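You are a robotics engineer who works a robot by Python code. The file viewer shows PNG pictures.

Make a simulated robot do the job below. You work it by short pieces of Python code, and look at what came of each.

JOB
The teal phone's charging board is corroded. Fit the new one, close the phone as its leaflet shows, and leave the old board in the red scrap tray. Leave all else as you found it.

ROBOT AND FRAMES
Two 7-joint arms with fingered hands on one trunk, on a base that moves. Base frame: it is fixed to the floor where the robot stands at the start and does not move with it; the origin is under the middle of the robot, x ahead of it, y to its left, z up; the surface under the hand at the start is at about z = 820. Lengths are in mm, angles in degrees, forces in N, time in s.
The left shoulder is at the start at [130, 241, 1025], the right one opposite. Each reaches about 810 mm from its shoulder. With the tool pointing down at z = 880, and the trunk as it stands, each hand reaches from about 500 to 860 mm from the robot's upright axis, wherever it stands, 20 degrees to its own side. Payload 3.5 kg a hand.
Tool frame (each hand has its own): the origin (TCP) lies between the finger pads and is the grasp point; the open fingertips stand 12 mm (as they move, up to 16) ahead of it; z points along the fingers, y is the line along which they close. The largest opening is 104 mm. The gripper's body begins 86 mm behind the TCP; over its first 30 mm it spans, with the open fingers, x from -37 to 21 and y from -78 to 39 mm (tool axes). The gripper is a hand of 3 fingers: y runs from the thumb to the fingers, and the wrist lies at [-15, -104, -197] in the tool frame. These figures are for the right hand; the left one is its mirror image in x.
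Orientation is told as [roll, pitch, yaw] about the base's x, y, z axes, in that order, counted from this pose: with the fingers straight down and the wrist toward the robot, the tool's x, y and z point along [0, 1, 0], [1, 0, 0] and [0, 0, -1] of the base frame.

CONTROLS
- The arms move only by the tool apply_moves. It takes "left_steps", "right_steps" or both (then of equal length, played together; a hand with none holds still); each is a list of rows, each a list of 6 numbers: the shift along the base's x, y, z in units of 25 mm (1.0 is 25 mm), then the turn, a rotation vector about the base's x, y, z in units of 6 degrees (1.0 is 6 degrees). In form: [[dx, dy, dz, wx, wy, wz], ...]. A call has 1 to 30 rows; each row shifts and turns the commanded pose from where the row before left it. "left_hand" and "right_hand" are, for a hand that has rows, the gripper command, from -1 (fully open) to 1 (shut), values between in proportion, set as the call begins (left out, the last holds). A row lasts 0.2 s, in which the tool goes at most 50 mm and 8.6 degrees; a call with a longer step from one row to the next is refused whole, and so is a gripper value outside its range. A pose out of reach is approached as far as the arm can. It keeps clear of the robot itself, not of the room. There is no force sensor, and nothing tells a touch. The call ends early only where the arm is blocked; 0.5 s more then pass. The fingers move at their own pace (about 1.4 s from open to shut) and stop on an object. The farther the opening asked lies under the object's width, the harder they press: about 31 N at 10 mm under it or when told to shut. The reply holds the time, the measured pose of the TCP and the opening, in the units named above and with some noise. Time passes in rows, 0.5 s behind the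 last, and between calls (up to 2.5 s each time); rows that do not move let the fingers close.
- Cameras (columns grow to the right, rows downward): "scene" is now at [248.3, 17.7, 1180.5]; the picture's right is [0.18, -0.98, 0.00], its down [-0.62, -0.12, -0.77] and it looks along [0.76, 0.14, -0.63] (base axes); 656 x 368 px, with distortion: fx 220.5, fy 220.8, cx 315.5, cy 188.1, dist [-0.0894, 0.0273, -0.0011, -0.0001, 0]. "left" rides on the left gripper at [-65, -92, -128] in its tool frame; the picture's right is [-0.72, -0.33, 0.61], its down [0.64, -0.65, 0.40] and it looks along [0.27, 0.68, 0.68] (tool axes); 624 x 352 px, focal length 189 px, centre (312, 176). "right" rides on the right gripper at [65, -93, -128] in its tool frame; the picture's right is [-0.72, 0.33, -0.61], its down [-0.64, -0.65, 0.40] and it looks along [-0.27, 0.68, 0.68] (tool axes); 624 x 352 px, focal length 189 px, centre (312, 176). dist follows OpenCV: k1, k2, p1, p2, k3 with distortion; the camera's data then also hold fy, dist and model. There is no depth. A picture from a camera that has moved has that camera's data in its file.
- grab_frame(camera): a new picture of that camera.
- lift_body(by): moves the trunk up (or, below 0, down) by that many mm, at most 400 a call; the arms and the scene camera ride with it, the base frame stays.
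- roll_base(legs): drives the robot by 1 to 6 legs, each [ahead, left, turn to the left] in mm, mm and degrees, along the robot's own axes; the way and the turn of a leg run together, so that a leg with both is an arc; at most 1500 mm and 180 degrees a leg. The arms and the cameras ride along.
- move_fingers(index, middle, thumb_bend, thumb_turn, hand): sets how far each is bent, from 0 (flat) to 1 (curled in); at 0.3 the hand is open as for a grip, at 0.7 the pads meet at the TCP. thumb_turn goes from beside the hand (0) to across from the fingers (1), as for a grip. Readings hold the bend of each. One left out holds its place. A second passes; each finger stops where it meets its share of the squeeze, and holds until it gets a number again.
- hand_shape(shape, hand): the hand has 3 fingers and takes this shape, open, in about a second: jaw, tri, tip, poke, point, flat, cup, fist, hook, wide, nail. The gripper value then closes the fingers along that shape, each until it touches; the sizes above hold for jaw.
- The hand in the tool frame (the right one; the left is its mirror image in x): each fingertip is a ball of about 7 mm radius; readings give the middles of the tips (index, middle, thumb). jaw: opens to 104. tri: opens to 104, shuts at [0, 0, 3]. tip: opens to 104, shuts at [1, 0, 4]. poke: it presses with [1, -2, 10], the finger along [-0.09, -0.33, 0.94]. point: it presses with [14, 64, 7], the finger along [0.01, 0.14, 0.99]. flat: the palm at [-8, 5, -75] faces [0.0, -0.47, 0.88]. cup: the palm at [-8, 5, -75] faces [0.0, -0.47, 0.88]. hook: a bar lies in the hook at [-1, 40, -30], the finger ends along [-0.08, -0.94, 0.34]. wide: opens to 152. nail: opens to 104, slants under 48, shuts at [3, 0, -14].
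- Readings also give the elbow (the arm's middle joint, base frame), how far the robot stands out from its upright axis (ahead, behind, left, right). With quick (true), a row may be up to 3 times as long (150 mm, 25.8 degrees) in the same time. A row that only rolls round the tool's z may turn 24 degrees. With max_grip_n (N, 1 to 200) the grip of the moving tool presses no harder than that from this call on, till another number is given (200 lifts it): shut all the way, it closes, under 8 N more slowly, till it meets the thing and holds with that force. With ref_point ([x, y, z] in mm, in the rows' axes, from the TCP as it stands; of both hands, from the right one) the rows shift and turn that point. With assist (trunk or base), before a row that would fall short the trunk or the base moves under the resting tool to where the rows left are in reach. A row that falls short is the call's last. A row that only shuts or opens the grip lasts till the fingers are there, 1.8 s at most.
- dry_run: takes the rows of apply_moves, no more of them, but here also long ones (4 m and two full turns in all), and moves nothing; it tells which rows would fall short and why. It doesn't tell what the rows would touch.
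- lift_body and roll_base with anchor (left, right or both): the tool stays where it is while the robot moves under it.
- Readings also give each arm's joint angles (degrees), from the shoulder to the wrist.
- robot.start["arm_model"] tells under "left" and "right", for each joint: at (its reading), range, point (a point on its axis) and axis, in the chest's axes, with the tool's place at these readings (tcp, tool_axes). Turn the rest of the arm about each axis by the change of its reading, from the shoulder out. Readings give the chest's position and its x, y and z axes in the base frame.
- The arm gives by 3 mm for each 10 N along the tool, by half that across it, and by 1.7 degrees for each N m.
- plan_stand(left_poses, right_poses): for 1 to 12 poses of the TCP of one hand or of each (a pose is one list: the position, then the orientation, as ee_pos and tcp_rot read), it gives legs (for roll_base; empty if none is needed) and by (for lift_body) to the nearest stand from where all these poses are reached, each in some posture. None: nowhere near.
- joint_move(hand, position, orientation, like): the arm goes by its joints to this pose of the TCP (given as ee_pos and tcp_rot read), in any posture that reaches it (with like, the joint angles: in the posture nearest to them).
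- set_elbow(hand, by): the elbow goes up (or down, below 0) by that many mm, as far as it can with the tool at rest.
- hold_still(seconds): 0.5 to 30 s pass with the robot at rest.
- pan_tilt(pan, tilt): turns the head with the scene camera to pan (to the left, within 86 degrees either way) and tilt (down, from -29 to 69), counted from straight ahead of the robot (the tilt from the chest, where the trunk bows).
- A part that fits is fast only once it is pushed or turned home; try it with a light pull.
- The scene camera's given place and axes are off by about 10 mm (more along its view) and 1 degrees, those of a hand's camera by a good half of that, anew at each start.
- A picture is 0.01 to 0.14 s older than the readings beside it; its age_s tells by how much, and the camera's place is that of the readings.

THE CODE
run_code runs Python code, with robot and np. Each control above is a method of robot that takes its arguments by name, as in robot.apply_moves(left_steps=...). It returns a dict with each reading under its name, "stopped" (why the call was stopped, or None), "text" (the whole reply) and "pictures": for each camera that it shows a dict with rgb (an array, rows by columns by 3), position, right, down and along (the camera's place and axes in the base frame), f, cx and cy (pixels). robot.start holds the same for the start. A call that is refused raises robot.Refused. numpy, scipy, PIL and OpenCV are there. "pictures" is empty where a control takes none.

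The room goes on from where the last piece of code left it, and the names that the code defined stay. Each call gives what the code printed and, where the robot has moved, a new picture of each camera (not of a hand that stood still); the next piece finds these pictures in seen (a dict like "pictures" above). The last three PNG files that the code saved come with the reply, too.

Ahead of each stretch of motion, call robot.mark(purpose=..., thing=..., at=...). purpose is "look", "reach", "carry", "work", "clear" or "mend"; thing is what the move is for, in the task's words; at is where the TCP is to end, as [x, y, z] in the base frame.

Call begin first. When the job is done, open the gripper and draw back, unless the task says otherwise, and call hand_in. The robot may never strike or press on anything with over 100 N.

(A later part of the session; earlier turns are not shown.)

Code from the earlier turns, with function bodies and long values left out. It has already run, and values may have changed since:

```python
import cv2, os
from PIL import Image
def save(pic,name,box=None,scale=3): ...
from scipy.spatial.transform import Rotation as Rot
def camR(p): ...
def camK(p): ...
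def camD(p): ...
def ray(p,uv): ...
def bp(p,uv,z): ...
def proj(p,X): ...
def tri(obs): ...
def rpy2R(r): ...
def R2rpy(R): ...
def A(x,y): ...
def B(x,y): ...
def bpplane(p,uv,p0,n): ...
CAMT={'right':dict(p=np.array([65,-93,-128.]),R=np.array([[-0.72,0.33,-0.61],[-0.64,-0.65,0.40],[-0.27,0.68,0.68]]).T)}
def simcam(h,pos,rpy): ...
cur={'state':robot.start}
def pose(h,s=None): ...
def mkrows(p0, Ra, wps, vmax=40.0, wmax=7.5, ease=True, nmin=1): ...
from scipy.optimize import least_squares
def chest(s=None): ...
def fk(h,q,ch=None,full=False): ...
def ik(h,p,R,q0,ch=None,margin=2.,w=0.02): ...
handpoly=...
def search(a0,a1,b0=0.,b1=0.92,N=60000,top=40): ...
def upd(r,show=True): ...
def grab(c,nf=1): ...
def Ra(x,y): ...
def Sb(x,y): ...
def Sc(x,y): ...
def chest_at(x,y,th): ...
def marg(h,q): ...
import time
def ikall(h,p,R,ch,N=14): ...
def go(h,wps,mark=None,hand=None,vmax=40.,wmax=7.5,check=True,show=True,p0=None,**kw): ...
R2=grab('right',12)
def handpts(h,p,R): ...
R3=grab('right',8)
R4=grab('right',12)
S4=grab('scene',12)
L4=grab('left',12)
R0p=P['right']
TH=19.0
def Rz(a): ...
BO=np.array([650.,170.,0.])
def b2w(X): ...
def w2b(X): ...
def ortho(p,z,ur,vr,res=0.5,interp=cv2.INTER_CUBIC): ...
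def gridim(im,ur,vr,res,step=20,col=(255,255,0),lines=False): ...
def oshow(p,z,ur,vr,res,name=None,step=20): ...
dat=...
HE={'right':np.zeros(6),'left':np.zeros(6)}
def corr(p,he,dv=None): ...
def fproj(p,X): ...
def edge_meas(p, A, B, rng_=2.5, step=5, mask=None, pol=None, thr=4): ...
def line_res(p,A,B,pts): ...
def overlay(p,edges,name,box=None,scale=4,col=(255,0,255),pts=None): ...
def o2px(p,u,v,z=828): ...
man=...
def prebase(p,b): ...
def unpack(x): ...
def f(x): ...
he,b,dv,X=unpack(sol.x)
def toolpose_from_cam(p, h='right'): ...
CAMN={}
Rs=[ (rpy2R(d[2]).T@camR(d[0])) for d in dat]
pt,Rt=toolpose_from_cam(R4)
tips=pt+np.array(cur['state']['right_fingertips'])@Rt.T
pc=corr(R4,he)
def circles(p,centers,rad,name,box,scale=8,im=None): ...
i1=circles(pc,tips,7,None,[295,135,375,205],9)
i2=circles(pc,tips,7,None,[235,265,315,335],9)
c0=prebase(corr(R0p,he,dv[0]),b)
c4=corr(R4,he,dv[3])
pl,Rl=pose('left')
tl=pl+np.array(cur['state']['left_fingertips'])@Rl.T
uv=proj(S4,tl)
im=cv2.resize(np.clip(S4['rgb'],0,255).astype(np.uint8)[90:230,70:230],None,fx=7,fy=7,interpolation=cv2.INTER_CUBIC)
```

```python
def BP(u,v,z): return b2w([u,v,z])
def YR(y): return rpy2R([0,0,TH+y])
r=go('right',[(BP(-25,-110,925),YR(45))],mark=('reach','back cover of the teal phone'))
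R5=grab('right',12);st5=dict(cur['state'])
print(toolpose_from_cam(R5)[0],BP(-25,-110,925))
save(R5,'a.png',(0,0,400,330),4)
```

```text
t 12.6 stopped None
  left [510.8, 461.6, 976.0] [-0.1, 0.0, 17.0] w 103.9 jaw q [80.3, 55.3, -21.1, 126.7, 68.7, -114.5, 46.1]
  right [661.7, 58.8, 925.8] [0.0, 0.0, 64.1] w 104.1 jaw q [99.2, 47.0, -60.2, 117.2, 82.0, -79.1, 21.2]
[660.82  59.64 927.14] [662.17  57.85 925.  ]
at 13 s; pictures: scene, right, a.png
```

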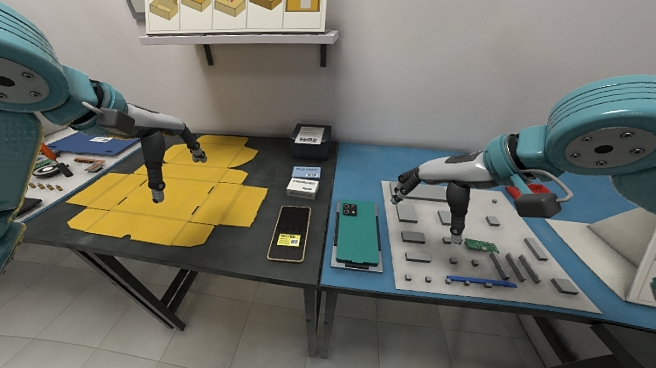

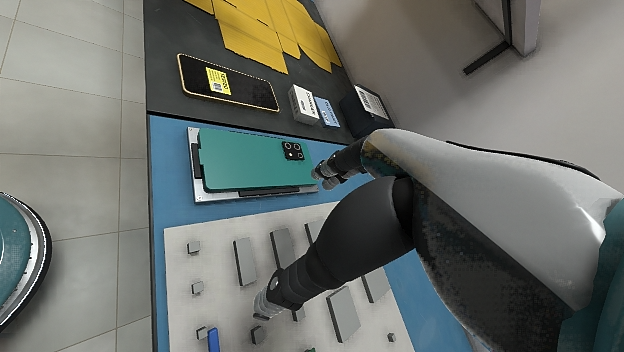

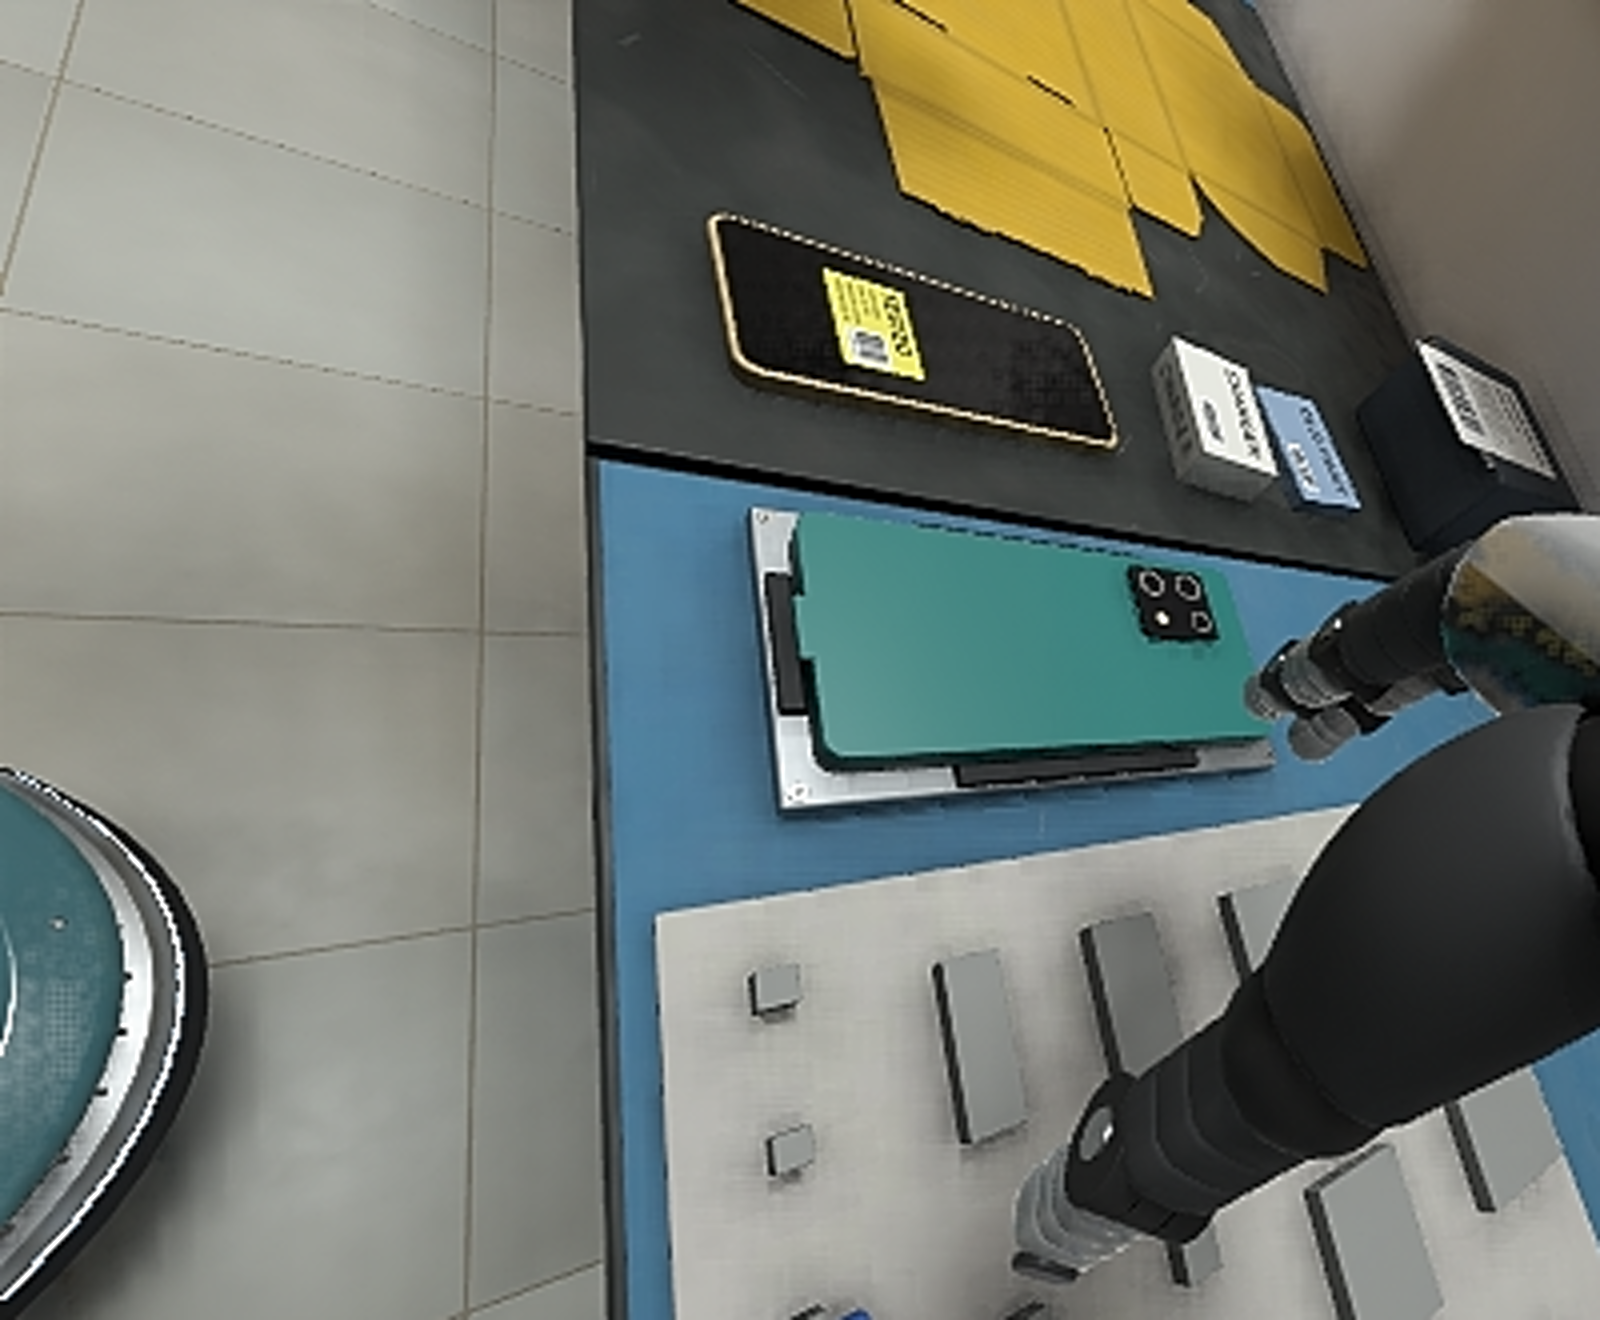

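```python
r=go('right',[(BP(0,-3,885),YR(90))],mark=('reach','back cover of the teal phone'))
R6=grab('right',12);st6=dict(cur['state'])
print(toolpose_from_cam(R6)[0],BP(0,-3,885),fk('right',st6['right_joint angles'])[0])
save(R6,'a.png',(100,30,480,352),4)
```

```text
t 14.3 stopped None
  left [510.9, 461.7, 975.9] [-0.1, 0.0, 17.0] w 103.9 jaw q [80.3, 55.3, -21.2, 126.7, 68.7, -114.5, 46.1]
  right [650.3, 167.3, 885.0] [0.2, -0.1, 109.1] w 104.1 jaw q [95.8, 23.5, -62.1, 88.5, 96.8, -80.4, -29.9]
[648.62 167.01 884.83] [650.98 167.16 885.  ] [650.02 167.03 886.04]
at 14 s; pictures: scene, right, a.png
```

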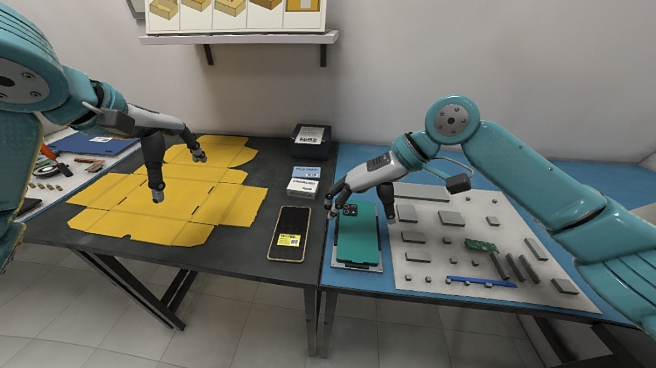

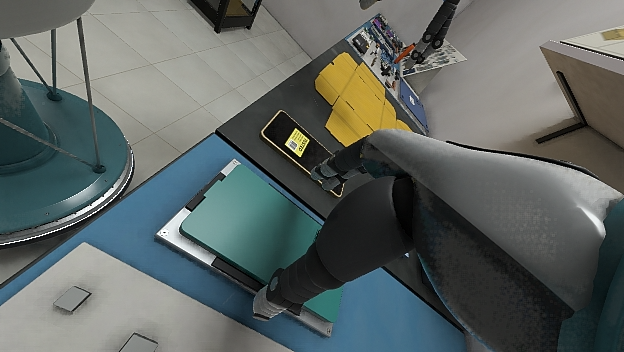

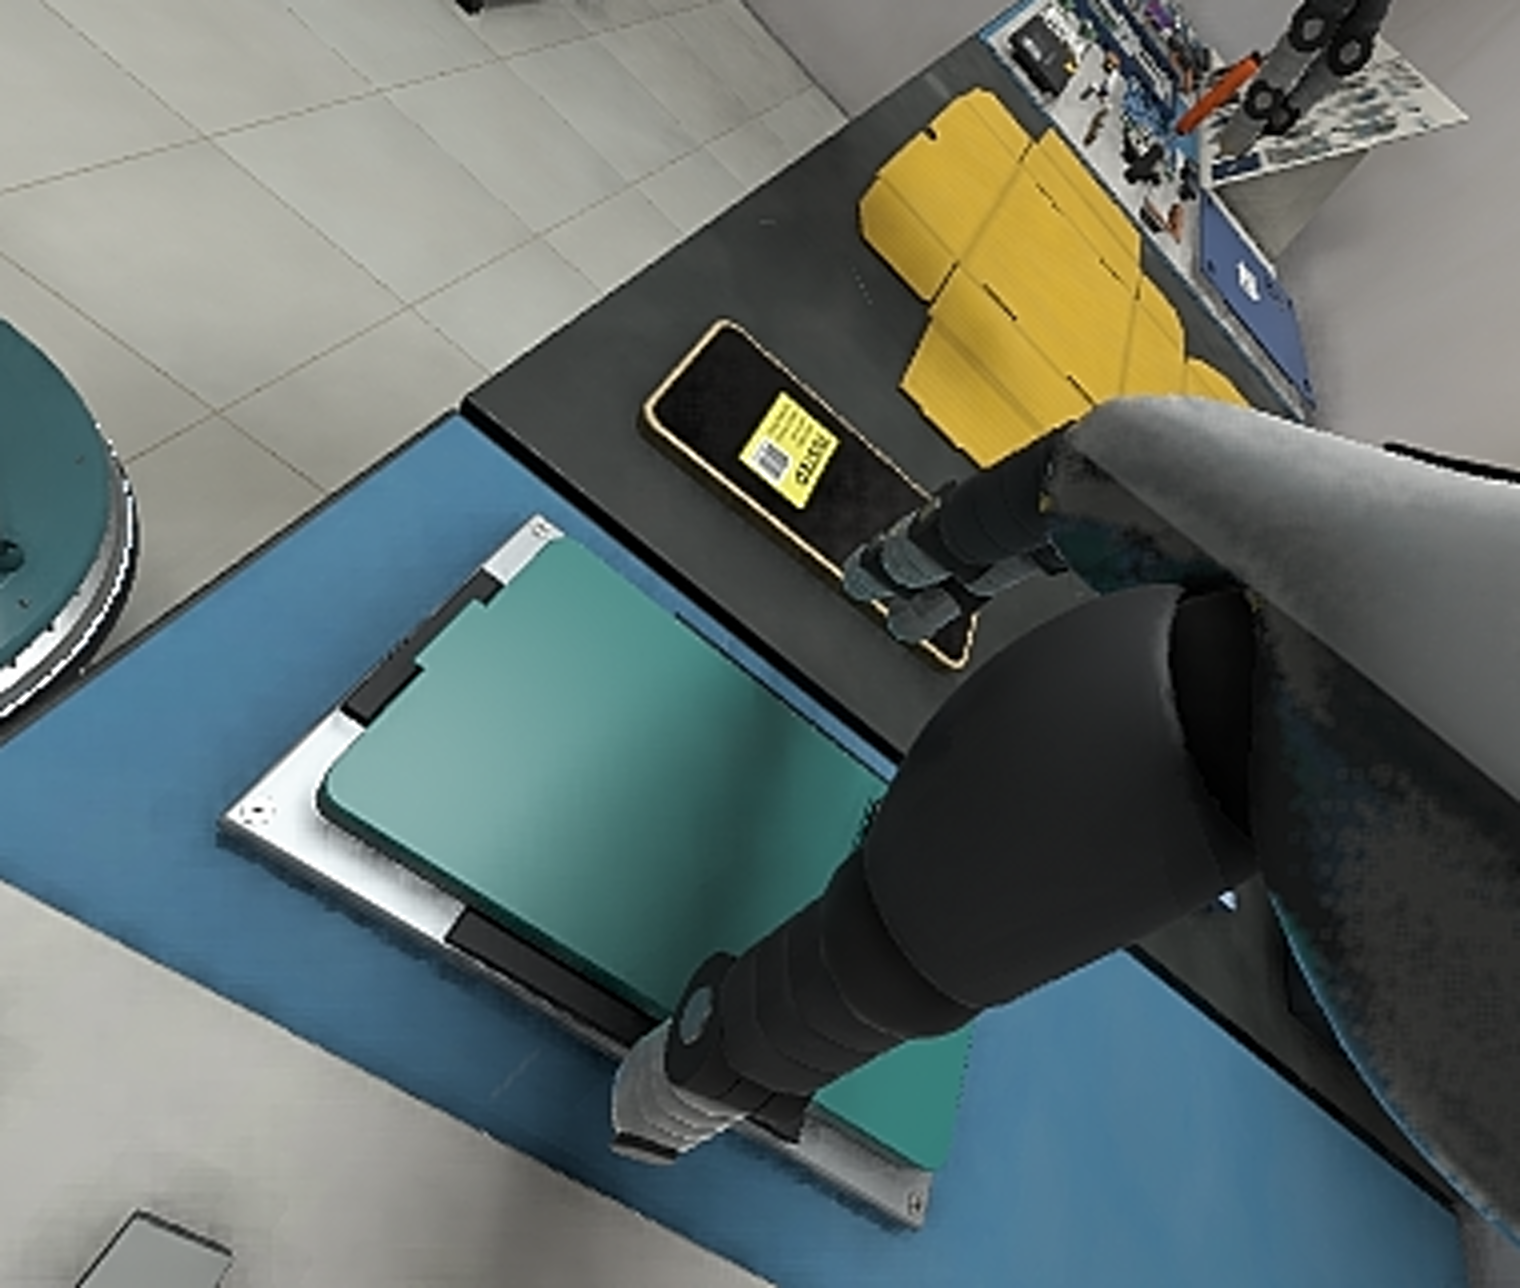

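```python
views={'R0':dict(p=R0p,pre=1),'R2':dict(p=R2,pre=1),'R3':dict(p=R3,pre=1),'R4':dict(p=R4,pre=0),'R5':dict(p=R5,pre=0),'R6':dict(p=R6,pre=0)}
obs={nm:{v:o2px(views[v]['p'],*uv) for v,uv in d.items()} for nm,d in man.items()}
def px(x,y,s,o=(0,0)): return np.array([o[0]+(x+0.5)/s-0.5,o[1]+(y+0.5)/s-0.5])
def add(nm,v,uv): obs.setdefault(nm,{})[v]=uv
for nm,xy in dict(M_nl=(655,913),scNR=(797,792),scNL=(763,517),flash=(1162,617),E_bl=(997,951),E_fr=(971,1141),C_fl=(1319,1183),C_bl=(1391,1146),B_fl=(1232,893),tabL=(794,597),tabR=(803,657)).items(): add(nm,'R5',px(*xy,4))
for nm,xy in dict(scNR=(257,809),scNL=(541,528),scFR=(915,1203),tabL=(473,598),tabR=(414,663)).items(): add(nm,'R6',px(*xy,4,(100,30)))
add('M_nl','R6',np.array([84,241.5]))
for nm,xy in dict(scNR=(155,487),flash=(477,149),scFR=(745,284)).items(): add(nm,'R4',px(*xy,4))
for nm,xy in dict(scNL=(108,279),scNR=(427,410),scFR=(598,199),flash=(441,146)).items(): add(nm,'R0',px(*xy,3))
names=list(obs);vn=list(views)
tipobs=[(np.array([5.4,57.9,3.3]),np.array([316.4,173.4])),(np.array([-10.6,58.5,4.3]),np.array([327.5,183.4]))]
def toolcam(h,he):
    R=CAMN[h]['R'];return corr(dict(position=CAMN[h]['p'],right=R[:,0],down=R[:,1],along=R[:,2],f=188.6,cx=312.,cy=176.),he)
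CX=[312.,176.]
def f(x):
    he,b,dv,X=unpack(x);r=[he[:3]/np.array([6,6,12]),he[3:]/0.8,b[:2]/3,b[2:]/0.3,(dv[:,:3]/1.).ravel(),(dv[:,3:]/0.1).ravel()]
    for j,v in enumerate(vn):
        p=corr(views[v]['p'],he,dv[j])
        if views[v]['pre']: p=prebase(p,b)
        idx=[i for i,nm in enumerate(names) if v in obs[nm]]
        r.append(((fproj(p,X[idx])-np.array([obs[names[i]][v] for i in idx]))/0.5).ravel())
    if usetips:
        tc=toolcam('right',he)
        for a,uv in tipobs: r.append((fproj(tc,a[None])[0]-uv)/1.5)
    return np.concatenate(r)
X0=np.array([tri([(views[v]['p'],uv) for v,uv in obs[nm].items()])[0] for nm in names])
for usetips in [0,1]:
    sol=least_squares(f,np.concatenate([np.zeros(9+6*len(vn)),X0.ravel()]));he,b,dv,X=unpack(sol.x)
    print(he,b,np.sqrt(np.mean(sol.fun**2)));print(np.sqrt(np.diag(np.linalg.inv(sol.jac.T@sol.jac)))[:9])
    print(fproj(toolcam('right',he),np.array(st6['right_fingertips'])))
print(dv)
for nm,x in zip(names,w2b(X)): print(nm,x)
```

```text
[ 5.32 -1.78 12.95  0.54 -0.07  0.32] [-0.68 -0.79 -0.09] 0.3716612504185869
[2.11 1.48 1.97 0.2  0.2  0.23 1.33 1.8  0.12]
[[317.86 172.35]
 [328.17 182.08]
 [268.12 298.11]]
[ 6.34 -2.59 12.28  0.54 -0.11  0.32] [-0.93 -0.72 -0.08] 0.3731323579107689
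[1.2  1.02 1.58 0.19 0.19 0.19 1.28 1.78 0.12]
[[317.01 173.17]
 [327.32 182.84]
 [266.89 298.74]]
[[ 0.1   0.07  0.38  0.03 -0.   -0.02]
 [-0.27  0.16  0.2   0.01  0.01  0.01]
 [ 0.07 -0.31  0.07 -0.02 -0.01  0.02]
 [-0.18  0.05  0.13  0.    0.01  0.03]
 [ 0.31 -0.   -0.66 -0.01 -0.02 -0.05]
 [-0.02  0.04 -0.11  0.01 -0.    0.02]]
A_fl [141.28 -93.28 832.35]
A_fr [ 139.22 -240.39  833.42]
B_bl [ 106.65 -100.34  832.34]
B_br [ 105.4  -142.77  833.09]
B_fl [  56.47 -100.78  832.31]
B_fr [  55.69 -142.87  832.84]
C_bl [  95.62 -200.23  833.29]
C_br [  97.01 -250.67  832.5 ]
C_fl [  59.22 -199.41  832.02]
C_fr [  58.34 -250.97  832.64]
E_bl [ -33.34 -101.75  832.47]
E_fr [ -48.31 -147.03  831.65]
M_nl [-108.29  -74.64  822.27]
M_nr [-107.31 -412.4   822.33]
M_fl [207.83 -72.96 825.11]
M_fr [ 206.16 -408.77  825.68]
G_fl [ -78.49 -367.99  830.7 ]
scNR [-77.73 -48.92 828.3 ]
scNL [-78.43  39.33 829.5 ]
flash [ 49.23   6.03 844.82]
tabL [-76.18   4.2  842.58]
tabR [-75.41 -14.66 841.56]
scFR [ 98.19 -48.02 828.24]
at 14 s; pictures: none, as the robot has not moved
```

```python
HE['right']=he.copy();PB=b.copy()
CV={v:(prebase(corr(views[v]['p'],he,dv[j]),b) if views[v]['pre'] else corr(views[v]['p'],he,dv[j])) for j,v in enumerate(vn)}
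oshow(CV['R4'],832.3,(-120,220),(-430,-60),0.28,'a.png')
ims=[oshow(CV[v],842,(-100,110),(-70,60),0.25,step=10) for v in ['R0','R5','R6']]
Image.fromarray(np.hstack(ims)).save('b.png')
oshow(CV['R3'],832.3,(-120,220),(-430,-60),0.28,'c.png');
```

```text
at 14 s; pictures: a.png, b.png, c.png
```

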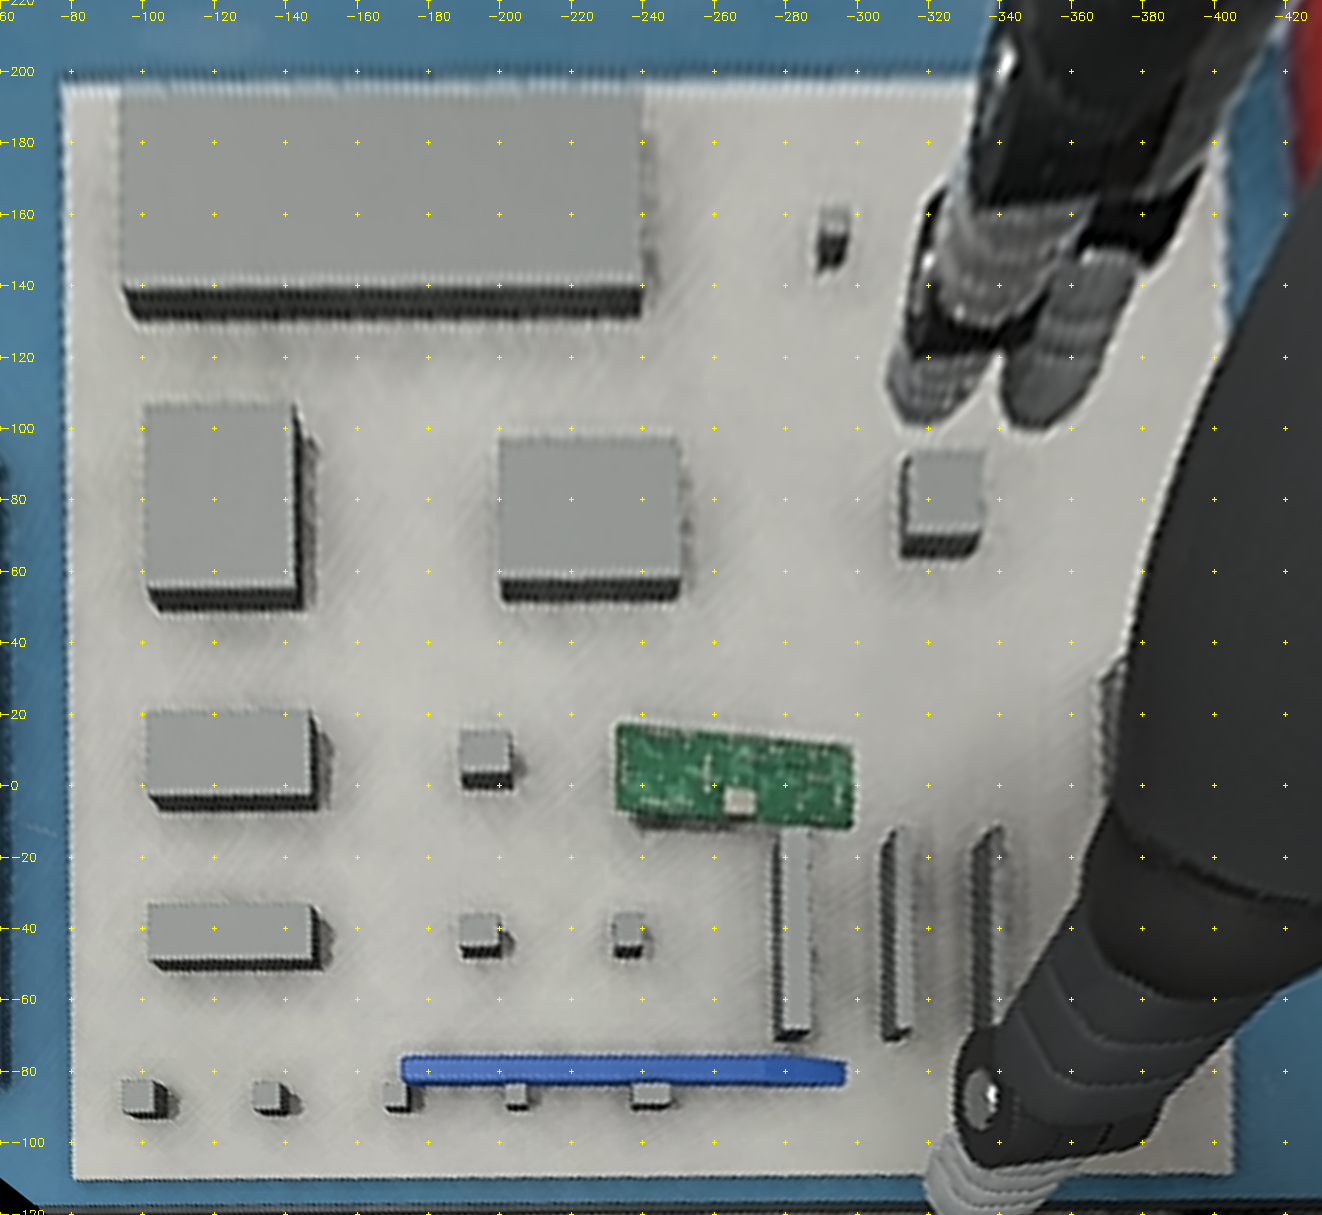

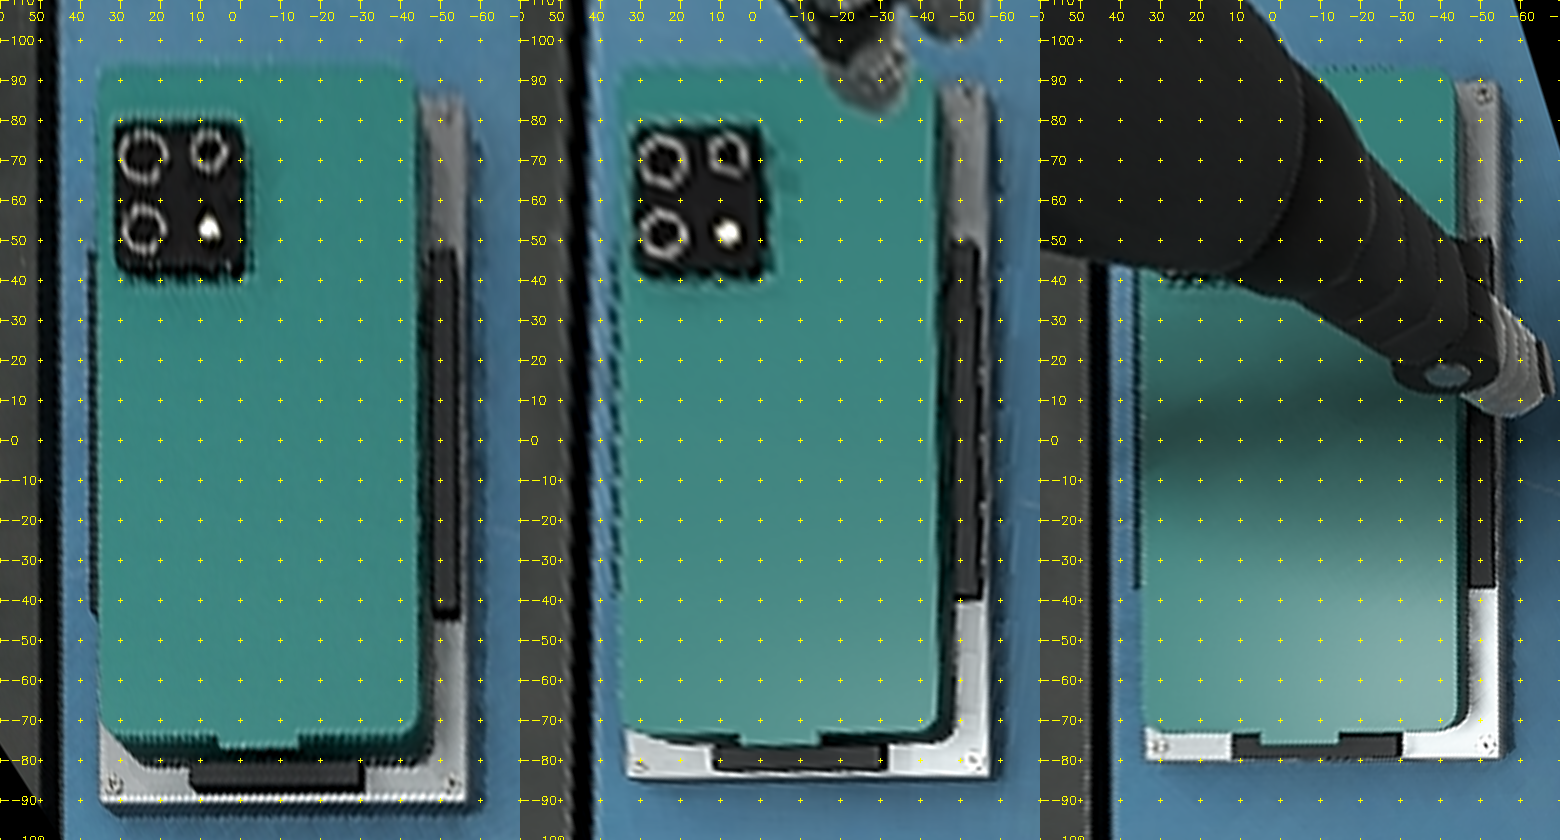

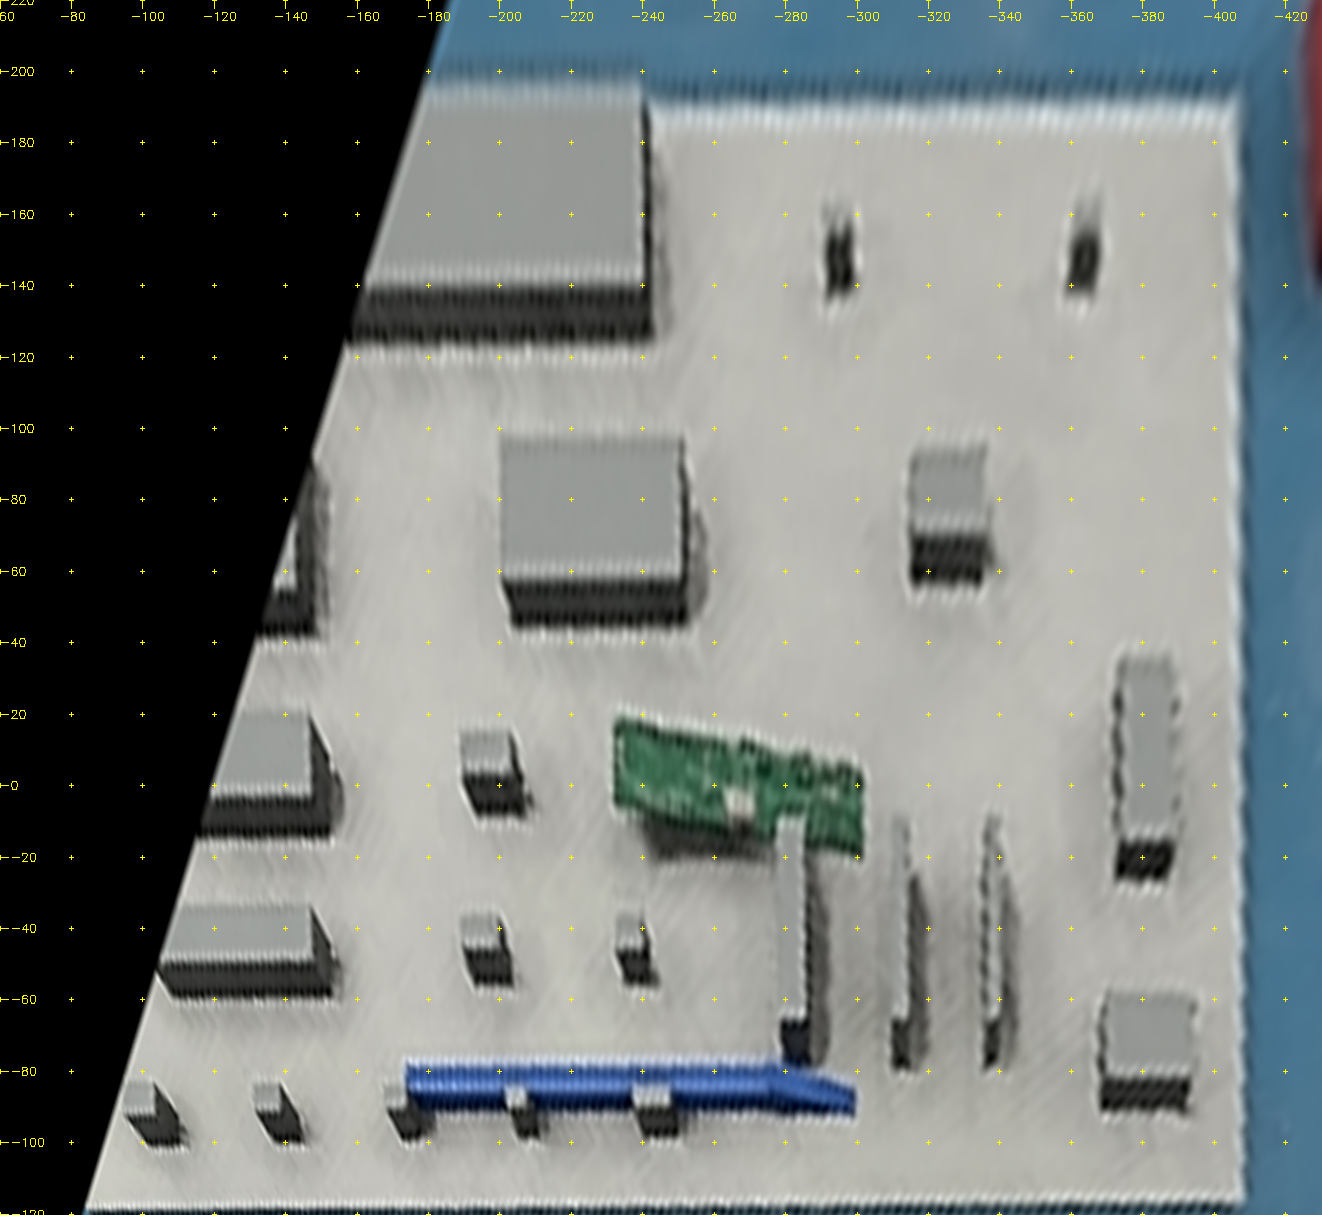

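```python
SC=dict(yaw=0.,zs=832.3,
 mat=[-108,207,-412,-74.5,822.5],plate=[-82.5,102.5,-53,43.5,828.8],cover=[-73,93,-44,34.7,842.],
 A=[140,196,-240,-94],B=[55.5,107,-143,-101],C=[58,97,-251,-200],D=[-2,21,-147,-101],E=[-49,-33,-147,-102],F=[70,94,-336,-315],G=[-82,-57,-394,-368],H=[-15,36,-388,-373],
 I=[3,15,-203,-189],J=[-45,-36,-200,-189],K=[-45,-36,-240,-232],L1=[-91,-83,-103,-95],L2=[-91,-83,-138,-131])
STANDS=['A','B','C','D','E','F','G','H','I','J','K','L1','L2']
def rect_edges(r,z,inset=1.):
    u0,u1,v0,v1=r[:4]
    return [(np.array([u0,v0+inset,z]),np.array([u0,v1-inset,z])),(np.array([u1,v0+inset,z]),np.array([u1,v1-inset,z])),(np.array([u0+inset,v0,z]),np.array([u1-inset,v0,z])),(np.array([u0+inset,v1,z]),np.array([u1-inset,v1,z]))]
def scene_edges(S_,cover=True):
    E={}
    for i,e_ in enumerate(rect_edges(S_['mat'],S_['mat'][4],3)): E['mat',i]=e_
    a,b_=E['mat',1];E['mat',1]=(a,np.array([b_[0],-255,b_[2]]))
    pl=S_['plate'];ed=rect_edges(pl,pl[4],2);E['plate',0]=ed[0];E['plate',2]=ed[2]
    if cover:
        c=S_['cover'];ed=rect_edges(c,c[4],7)
        E['cover',1]=ed[1];E['cover',2]=ed[2];E['cover',3]=ed[3]
        E['cover',0]=(ed[0][0],np.array([c[0],-16.5,c[4]]));E['cover',4]=(np.array([c[0],7,c[4]]),ed[0][1])
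    for s in STANDS:
        for i,e_ in enumerate(rect_edges(S_[s],S_['zs'])):
            if (s,i)!=('A',1): E[s,i]=e_
    R=Rz(TH+S_['yaw'])
    return {k:(R@a+BO,R@b_+BO) for k,(a,b_) in E.items()}
NRM={0:np.array([-1,0,0]),1:np.array([1,0,0]),2:np.array([0,-1,0]),3:np.array([0,1,0]),4:np.array([-1,0,0])}
def side_px(p,k,A,B,h):
    M=(A+B)/2
    if (Rz(TH)@NRM[k[1]])@(p['position']-M)<=0: return 0
    return abs(line_res(p,A,B,fproj(p,(M-[0,0,h])[None]))[0])
def measure(p,E,rng_=2.0,mask=handpoly,skip=()):
    M={}
    for k,(A,B) in E.items():
        if k[0] in skip or k in skip: continue
        if k[0] in STANDS and 0.25<side_px(p,k,A,B,9.5)<2.2: continue
        if k[0]=='plate' and side_px(p,k,A,B,6)<2.0: continue
        m=edge_meas(p,A,B,rng_,mask=mask,thr=6)
        if len(m): M[k]=m
    return M
keys=[k for k in SC]
def packS(S_): return np.concatenate([np.atleast_1d(S_[k]) for k in keys]).astype(float)
def unpackS(x):
    S_={};i=0
    for k in keys:
        n_=len(np.atleast_1d(SC[k]));S_[k]=x[i] if n_==1 else x[i:i+n_];i+=n_
    return S_
def bundle(views,he,b,dv,S0,iters=3,sigp=0.8,sigr=0.08,rngs=(2.5,1.5,1.2)):
    vn=list(views);nv=len(vn);s0=packS(S0)
    x=np.concatenate([he,b,np.ravel(dv),s0])
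    def cam(x,j):
        V=views[vn[j]];p=corr(V['p'],x[:6],x[9+6*j:15+6*j]);return prebase(p,x[6:9]) if V['pre'] else p
    for it in range(iters):
        S_=unpackS(x[9+6*nv:]);Ms=[measure(cam(x,j),scene_edges(S_,views[v].get('cover',True)),rngs[min(it,len(rngs)-1)],views[v].get('mask',handpoly),views[v].get('skip',())) for j,v in enumerate(vn)]
        def f(x,det=False):
            he=x[:6];b=x[6:9];dv=x[9:9+6*nv].reshape(-1,6);E=scene_edges(unpackS(x[9+6*nv:]))
            r=[he[:3]/np.array([6,6,12]),he[3:]/0.8,b[:2]/3,b[2:]/0.3,(dv[:,:3]/sigp).ravel(),(dv[:,3:]/sigr).ravel(),(x[9+6*nv:]-s0)/5]
            tc=toolcam('right',he)
            for a,uv in tipobs: r.append((fproj(tc,a[None])[0]-uv)/1.0)
            D={}
            for j in range(nv):
                p=cam(x,j)
                for k,m in Ms[j].items():
                    e_=line_res(p,*E[k],m);D[vn[j],k]=e_
                    e_=e_/0.3;e_=np.sign(e_)*np.sqrt(np.log1p(e_**2))*min(1,np.sqrt(4/len(m)))
                    r.append(e_)
            return D if det else np.concatenate(r)
        sol=least_squares(f,x,max_nfev=12);x=sol.x
    D=f(x,True);allr=np.concatenate(list(D.values()))
    print('n',len(allr),'mad',np.median(np.abs(allr)).round(3),'sd he',np.sqrt(np.diag(np.linalg.inv(sol.jac.T@sol.jac)))[:6])
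    return x[:6],x[6:9],x[9:9+6*nv].reshape(-1,6),unpackS(x[9+6*nv:]),D
t0=time.time()
he,b,dv,SC2,D=bundle(views,he,b,dv,SC)
print(time.time()-t0,he,b);print(dv)
for k,v in SC2.items(): print(k,v)
print([(k,round(float(np.median(v)),2),len(v)) for k,v in D.items() if abs(np.median(v))>0.4])
```

```text
n 1238 mad 0.058 sd he [0.62 0.57 0.99 0.08 0.08 0.08]
71.16392731666565 [ 6.6  -3.08 11.98  0.43 -0.11  0.36] [-0.38  0.03 -0.09]
[[ 0.17  0.06  0.07 -0.   -0.    0.01]
 [-0.1   0.02 -0.03  0.02  0.02  0.  ]
 [-0.09 -0.08  0.42 -0.02  0.03 -0.01]
 [-0.3   0.36  0.07 -0.03 -0.01 -0.  ]
 [ 0.4  -0.14 -0.69  0.06  0.02 -0.02]
 [ 0.27  0.11  0.09  0.   -0.    0.03]]
yaw 0.2511032147687748
zs 832.7214707403044
mat [-109.09  208.49 -411.27  -74.27  823.62]
plate [-81.75 102.5  -53.07  43.5  829.74]
cover [-73.08  94.22 -43.99  35.92 842.04]
A [ 138.48  196.   -241.86  -94.37]
B [  54.64  106.54 -143.23 -100.72]
C [  56.82   96.4  -252.06 -200.38]
D [  -3.11   20.75 -147.02 -100.77]
E [ -49.14  -33.24 -146.92 -100.93]
F [  68.58   92.5  -336.24 -314.93]
G [ -83.24  -59.41 -394.18 -369.37]
H [ -16.98   34.31 -389.73 -374.01]
I [   2.82   14.61 -203.84 -188.64]
J [ -45.91  -36.55 -199.83 -188.63]
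K [ -45.    -36.   -239.32 -239.4 ]
L1 [ -91.78  -82.55 -102.32  -93.4 ]
L2 [ -91.1   -83.13 -137.81 -130.06]
[(('R0', ('plate', 0)), -0.6, 23), (('R0', ('D', 2)), 1.12, 1), (('R0', ('E', 2)), 0.74, 1), (('R0', ('K', 2)), 0.63, 1), (('R2', ('B', 3)), -1.25, 4), (('R2', ('D', 3)), -1.47, 2), (('R2', ('L1', 1)), -1.49, 1), (('R2', ('L2', 1)), -1.5, 1), (('R3', ('I', 2)), 0.7, 1), (('R4', ('A', 2)), -0.46, 2), (('R5', ('J', 2)), 0.67, 1)]
at 14 s; pictures: none, as the robot has not moved
```

```python
TH=19.0+float(SC2['yaw']);SC2['yaw']=0.;SC2['K']=np.array([-45,-36,-240,-232.]);SC=SC2;STANDS.remove('K')
HE['right']=he.copy();PB=b.copy()
CV={v:(prebase(corr(views[v]['p'],he,dv[j]),b) if views[v]['pre'] else corr(views[v]['p'],he,dv[j])) for j,v in enumerate(views)}
def vortho(p,axis,val,ar,zr,res=0.1,step=2):
    As=np.arange(ar[0],ar[1],res)+res/2;Zs=np.arange(zr[1],zr[0],-res)-res/2
    Aa,Z=np.meshgrid(As,Zs);C=np.full_like(Aa,val)
    X=b2w((np.stack([Aa,C,Z],-1) if axis=='v' else np.stack([C,Aa,Z],-1)).reshape(-1,3))
    uv=fproj(p,X).reshape(Aa.shape+(2,)).astype(np.float32)
    im=np.clip(cv2.remap(np.asarray(p['rgb'],np.float32),uv[...,0],uv[...,1],cv2.INTER_CUBIC),0,255)
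    im=(255*(im/255)**0.6).astype(np.uint8)
    for z in range(int(np.ceil(zr[0]/step))*step,int(zr[1])+1,step):
        y=int(round((zr[1]-z)/res-0.5));cv2.line(im,(0,y),(12,y),(255,255,0),1);cv2.putText(im,str(z),(14,y+4),0,0.4,(255,255,0),1)
    for a in range(int(np.ceil(ar[0]/10))*10,int(ar[1])+1,10):
        x=int(round((a-ar[0])/res-0.5));cv2.line(im,(x,0),(x,8),(255,255,0),1);cv2.putText(im,str(a),(x-12,20),0,0.4,(255,255,0),1)
    return im
Image.fromarray(np.vstack([vortho(CV[v],'v',-44,(-85,65),(820,848)) for v in ['R4','R2','R5','R6']])).save('a.png')
Image.fromarray(np.vstack([vortho(CV[v],'u',-73,(-60,50),(820,848),0.08) for v in ['R0','R4','R5']])).save('b.png')
```

```text
at 14 s; pictures: a.png, b.png
```

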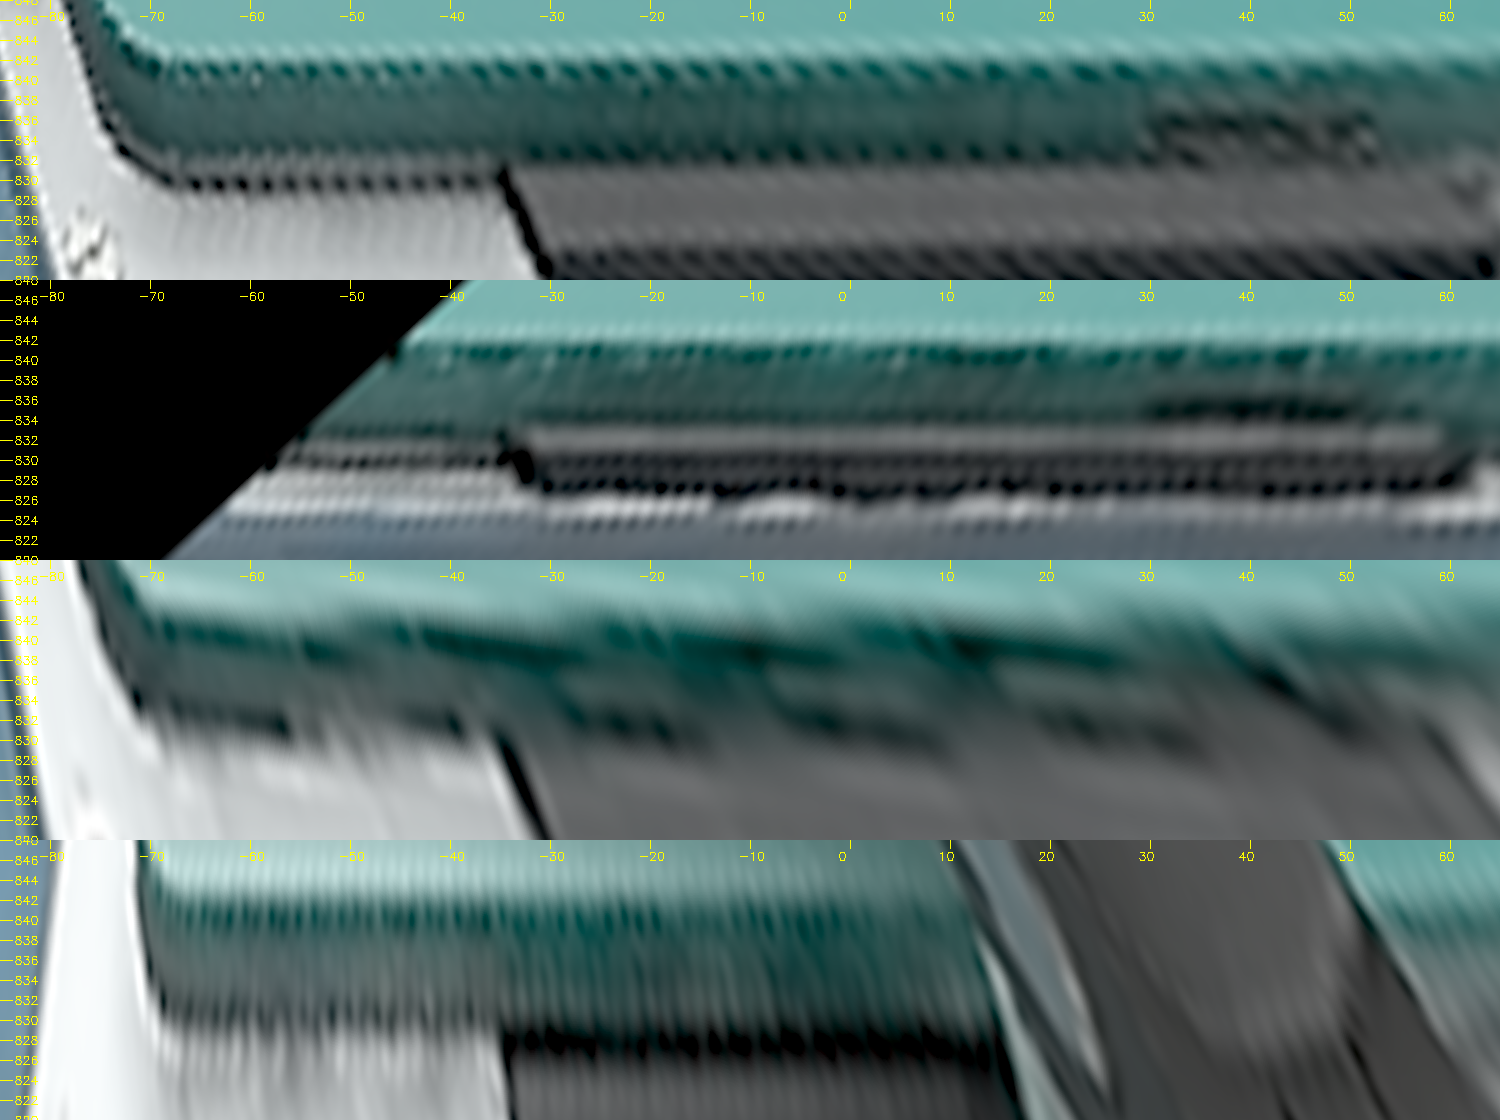

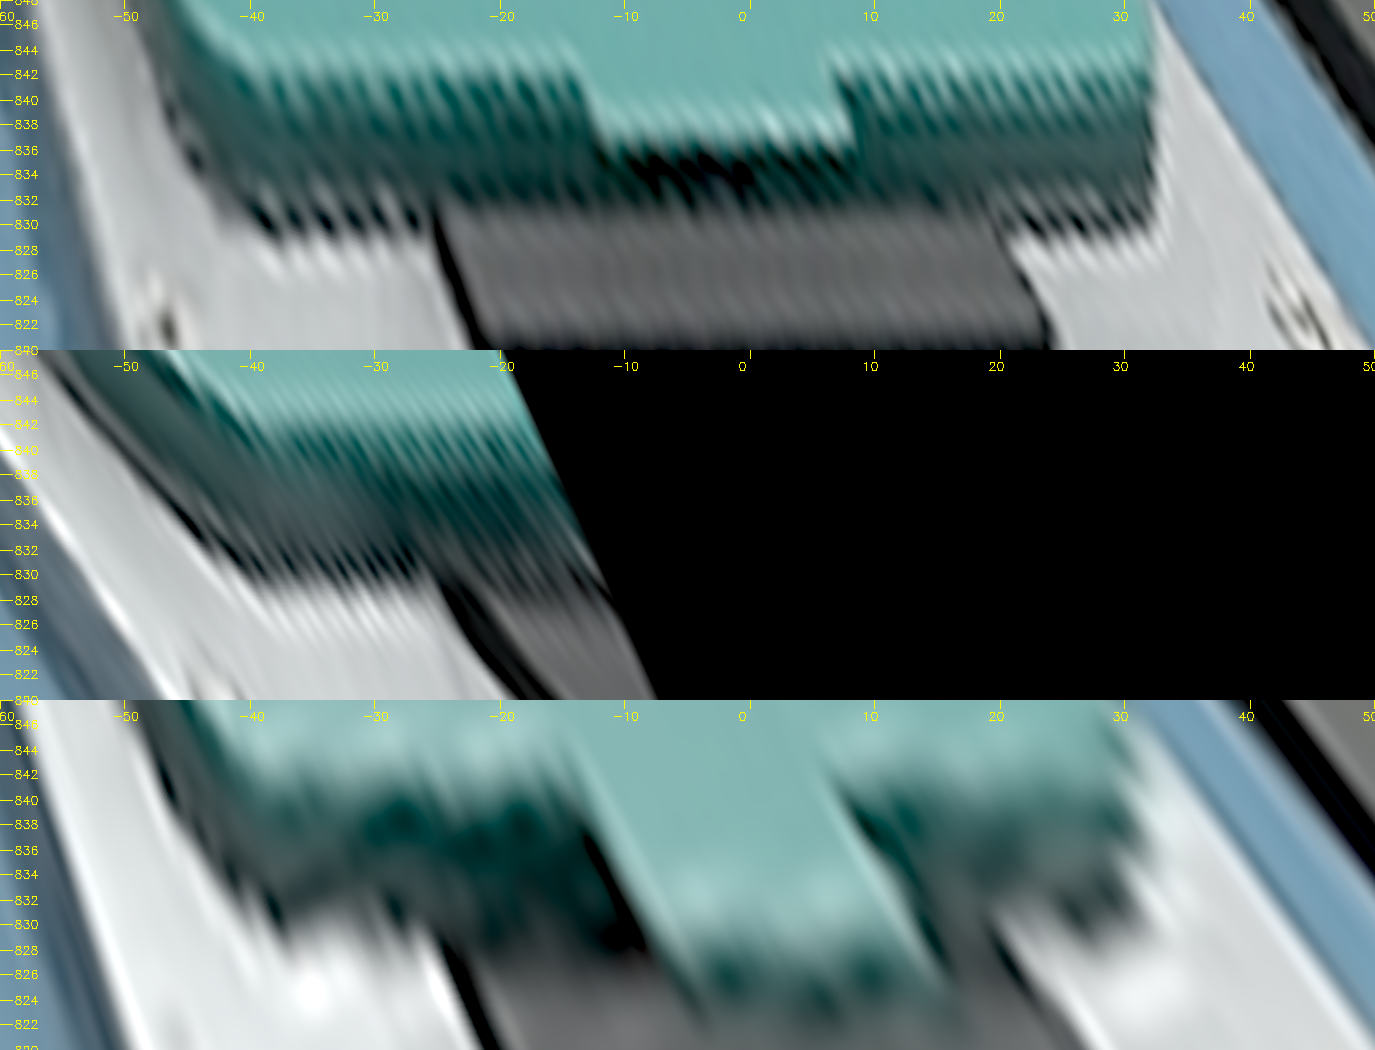

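```python
def locate(p,h='right',mask=handpoly,cover=True,skip=(),sigp=2.,sigr=0.15,pre=False,extra=None,rngs=(2.5,1.2),verbose=False):
    d=np.zeros(6);E=scene_edges(SC,cover)
    if extra: E.update(extra)
    def cam(d):
        q=corr(p,HE[h],d);return prebase(q,PB) if pre else q
    for rg_ in rngs:
        M=measure(cam(d),E,rg_,mask,skip)
        def f(d):
            q=cam(d);r=[d[:3]/sigp,d[3:]/sigr]
            for k,m in M.items():
                e_=line_res(q,*E[k],m)/0.25;r.append(np.sign(e_)*np.sqrt(np.log1p(e_**2))*min(1,np.sqrt(4/len(m))))
            return np.concatenate(r)
        sol=least_squares(f,d,max_nfev=15);d=sol.x
    q=cam(d);tc=toolcam(h,HE[h]);Rt=camR(q)@camR(tc).T;q['tcp']=q['position']-Rt@tc['position'];q['Rt']=Rt;q['d']=d
    if verbose: print({k:(round(float(np.median(line_res(q,*E[k],m))),2),len(m)) for k,m in M.items()})
    return q
rd={'R0':[549.5,-81.5,966.3],'R2':[663.5,-401.9,910.4],'R3':[489.4,-299.2,954.9],'R4':[676.5,-115.0,955.2],'R5':[661.7,58.8,925.8],'R6':[650.3,167.3,885.0]}
for v in views:
    q=locate(views[v]['p'],pre=views[v]['pre']);t=q['tcp']
    if views[v]['pre']: t=Rz(-PB[2])@(t-[PB[0],PB[1],0])
    print(v,'vis-cam',t-toolpose_from_cam(views[v]['p'])[0],'vis-read',t-rd[v],q['d'][3:])
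```

```text
R0 vis-cam [0.21 0.04 0.23] vis-read [-0.02 -0.45  3.1 ] [-0.01  0.02  0.02]
R2 vis-cam [-0.07  0.11 -0.18] vis-read [-0.42  1.54  0.86] [0.03 0.02 0.01]
R3 vis-cam [-0.28 -0.2   0.84] vis-read [-0.11  0.41  1.2 ] [-0.06  0.07 -0.02]
R4 vis-cam [-0.36  0.4   0.11] vis-read [-0.25 -0.41  0.5 ] [-0.05 -0.03 -0.01]
R5 vis-cam [ 0.36 -0.18 -0.68] vis-read [-0.51  0.66  0.66] [ 0.13 -0.   -0.01]
R6 vis-cam [0.24 0.14 0.12] vis-read [-1.43 -0.15 -0.05] [0.   0.02 0.04]
at 14 s; pictures: none, as the robot has not moved
```

```python
VW={}
def look(name=None,h='right',nf=8,vis=True,**kw):
    p=grab(h,nf)
    if vis: q=locate(p,h,**kw)
    else:
        q=corr(p,HE[h]);q['tcp'],q['Rt']=toolpose_from_cam(p,h);q['d']=np.zeros(6)
    q['raw']=p;q['state']=dict(cur['state']);q['ctcp'],q['cRt']=toolpose_from_cam(p,h)
    e_=R2rpy(Rz(-TH)@q['Rt'])
    print('look',name,'tcp(b)',w2b(q['tcp']),'rpy',e_,'| cam',w2b(q['ctcp']),'| read',w2b(cur['state'][h+'_ee_pos']),'d',q['d'])
    if name: VW[name]=q
    cur[h+'_look']=q
    return q
def G(w): return float(np.clip(1-2*w/104.,-1,1))
def tipsb(q,h='right'):
    return w2b(q['tcp']+np.array(q['state'][h+'_fingertips'])@q['Rt'].T)
q=look('R6b')
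r=go('right',[(BP(12,-4.7,856),YR(90))],mark=('reach','back cover of the teal phone'),hand=G(88),p0=(q['tcp'],q['Rt']),vmax=12)
print(cur['state']['right_fingertips'])
q=look('c1');print(tipsb(q))
circles(q,b2w(tipsb(q)),7,'a.png',[140,100,400,352],5);
```

```text
look R6b tcp(b) [ -2.04  -2.32 884.95] rpy [ 0.32 -0.   89.8 ] | cam [ -2.29  -2.37 884.83] | read [ -0.61  -2.65 885.  ] d [0.3  0.09 0.1  0.01 0.01 0.04]
t 15.6 stopped None
  left [510.8, 461.8, 975.8] [-0.1, 0.0, 17.0] w 103.9 jaw q [79.9, 55.4, -21.2, 126.7, 68.5, -114.2, 46.1]
  right [667.4, 168.9, 855.1] [-0.3, -0.1, 109.0] w 87.3 jaw q [93.6, 23.4, -64.2, 85.0, 95.7, -77.5, -34.8]
[[6.2, 47.3, 5.0], [-10.5, 49.8, 3.4], [-0.1, -46.2, 4.2]]
look c1 tcp(b) [ 13.5   -6.22 855.74] rpy [-0.56 -0.1  89.73] | cam [ 13.91  -6.41 855.33] | read [ 16.06  -6.78 855.1 ] d [-0.76 -0.17  0.16  0.08 -0.2   0.08]
[[  7.57  41.12 850.75]
 [ 24.26  43.54 852.52]
 [ 13.43 -52.41 851.46]]
at 16 s; pictures: scene, right, a.png
```

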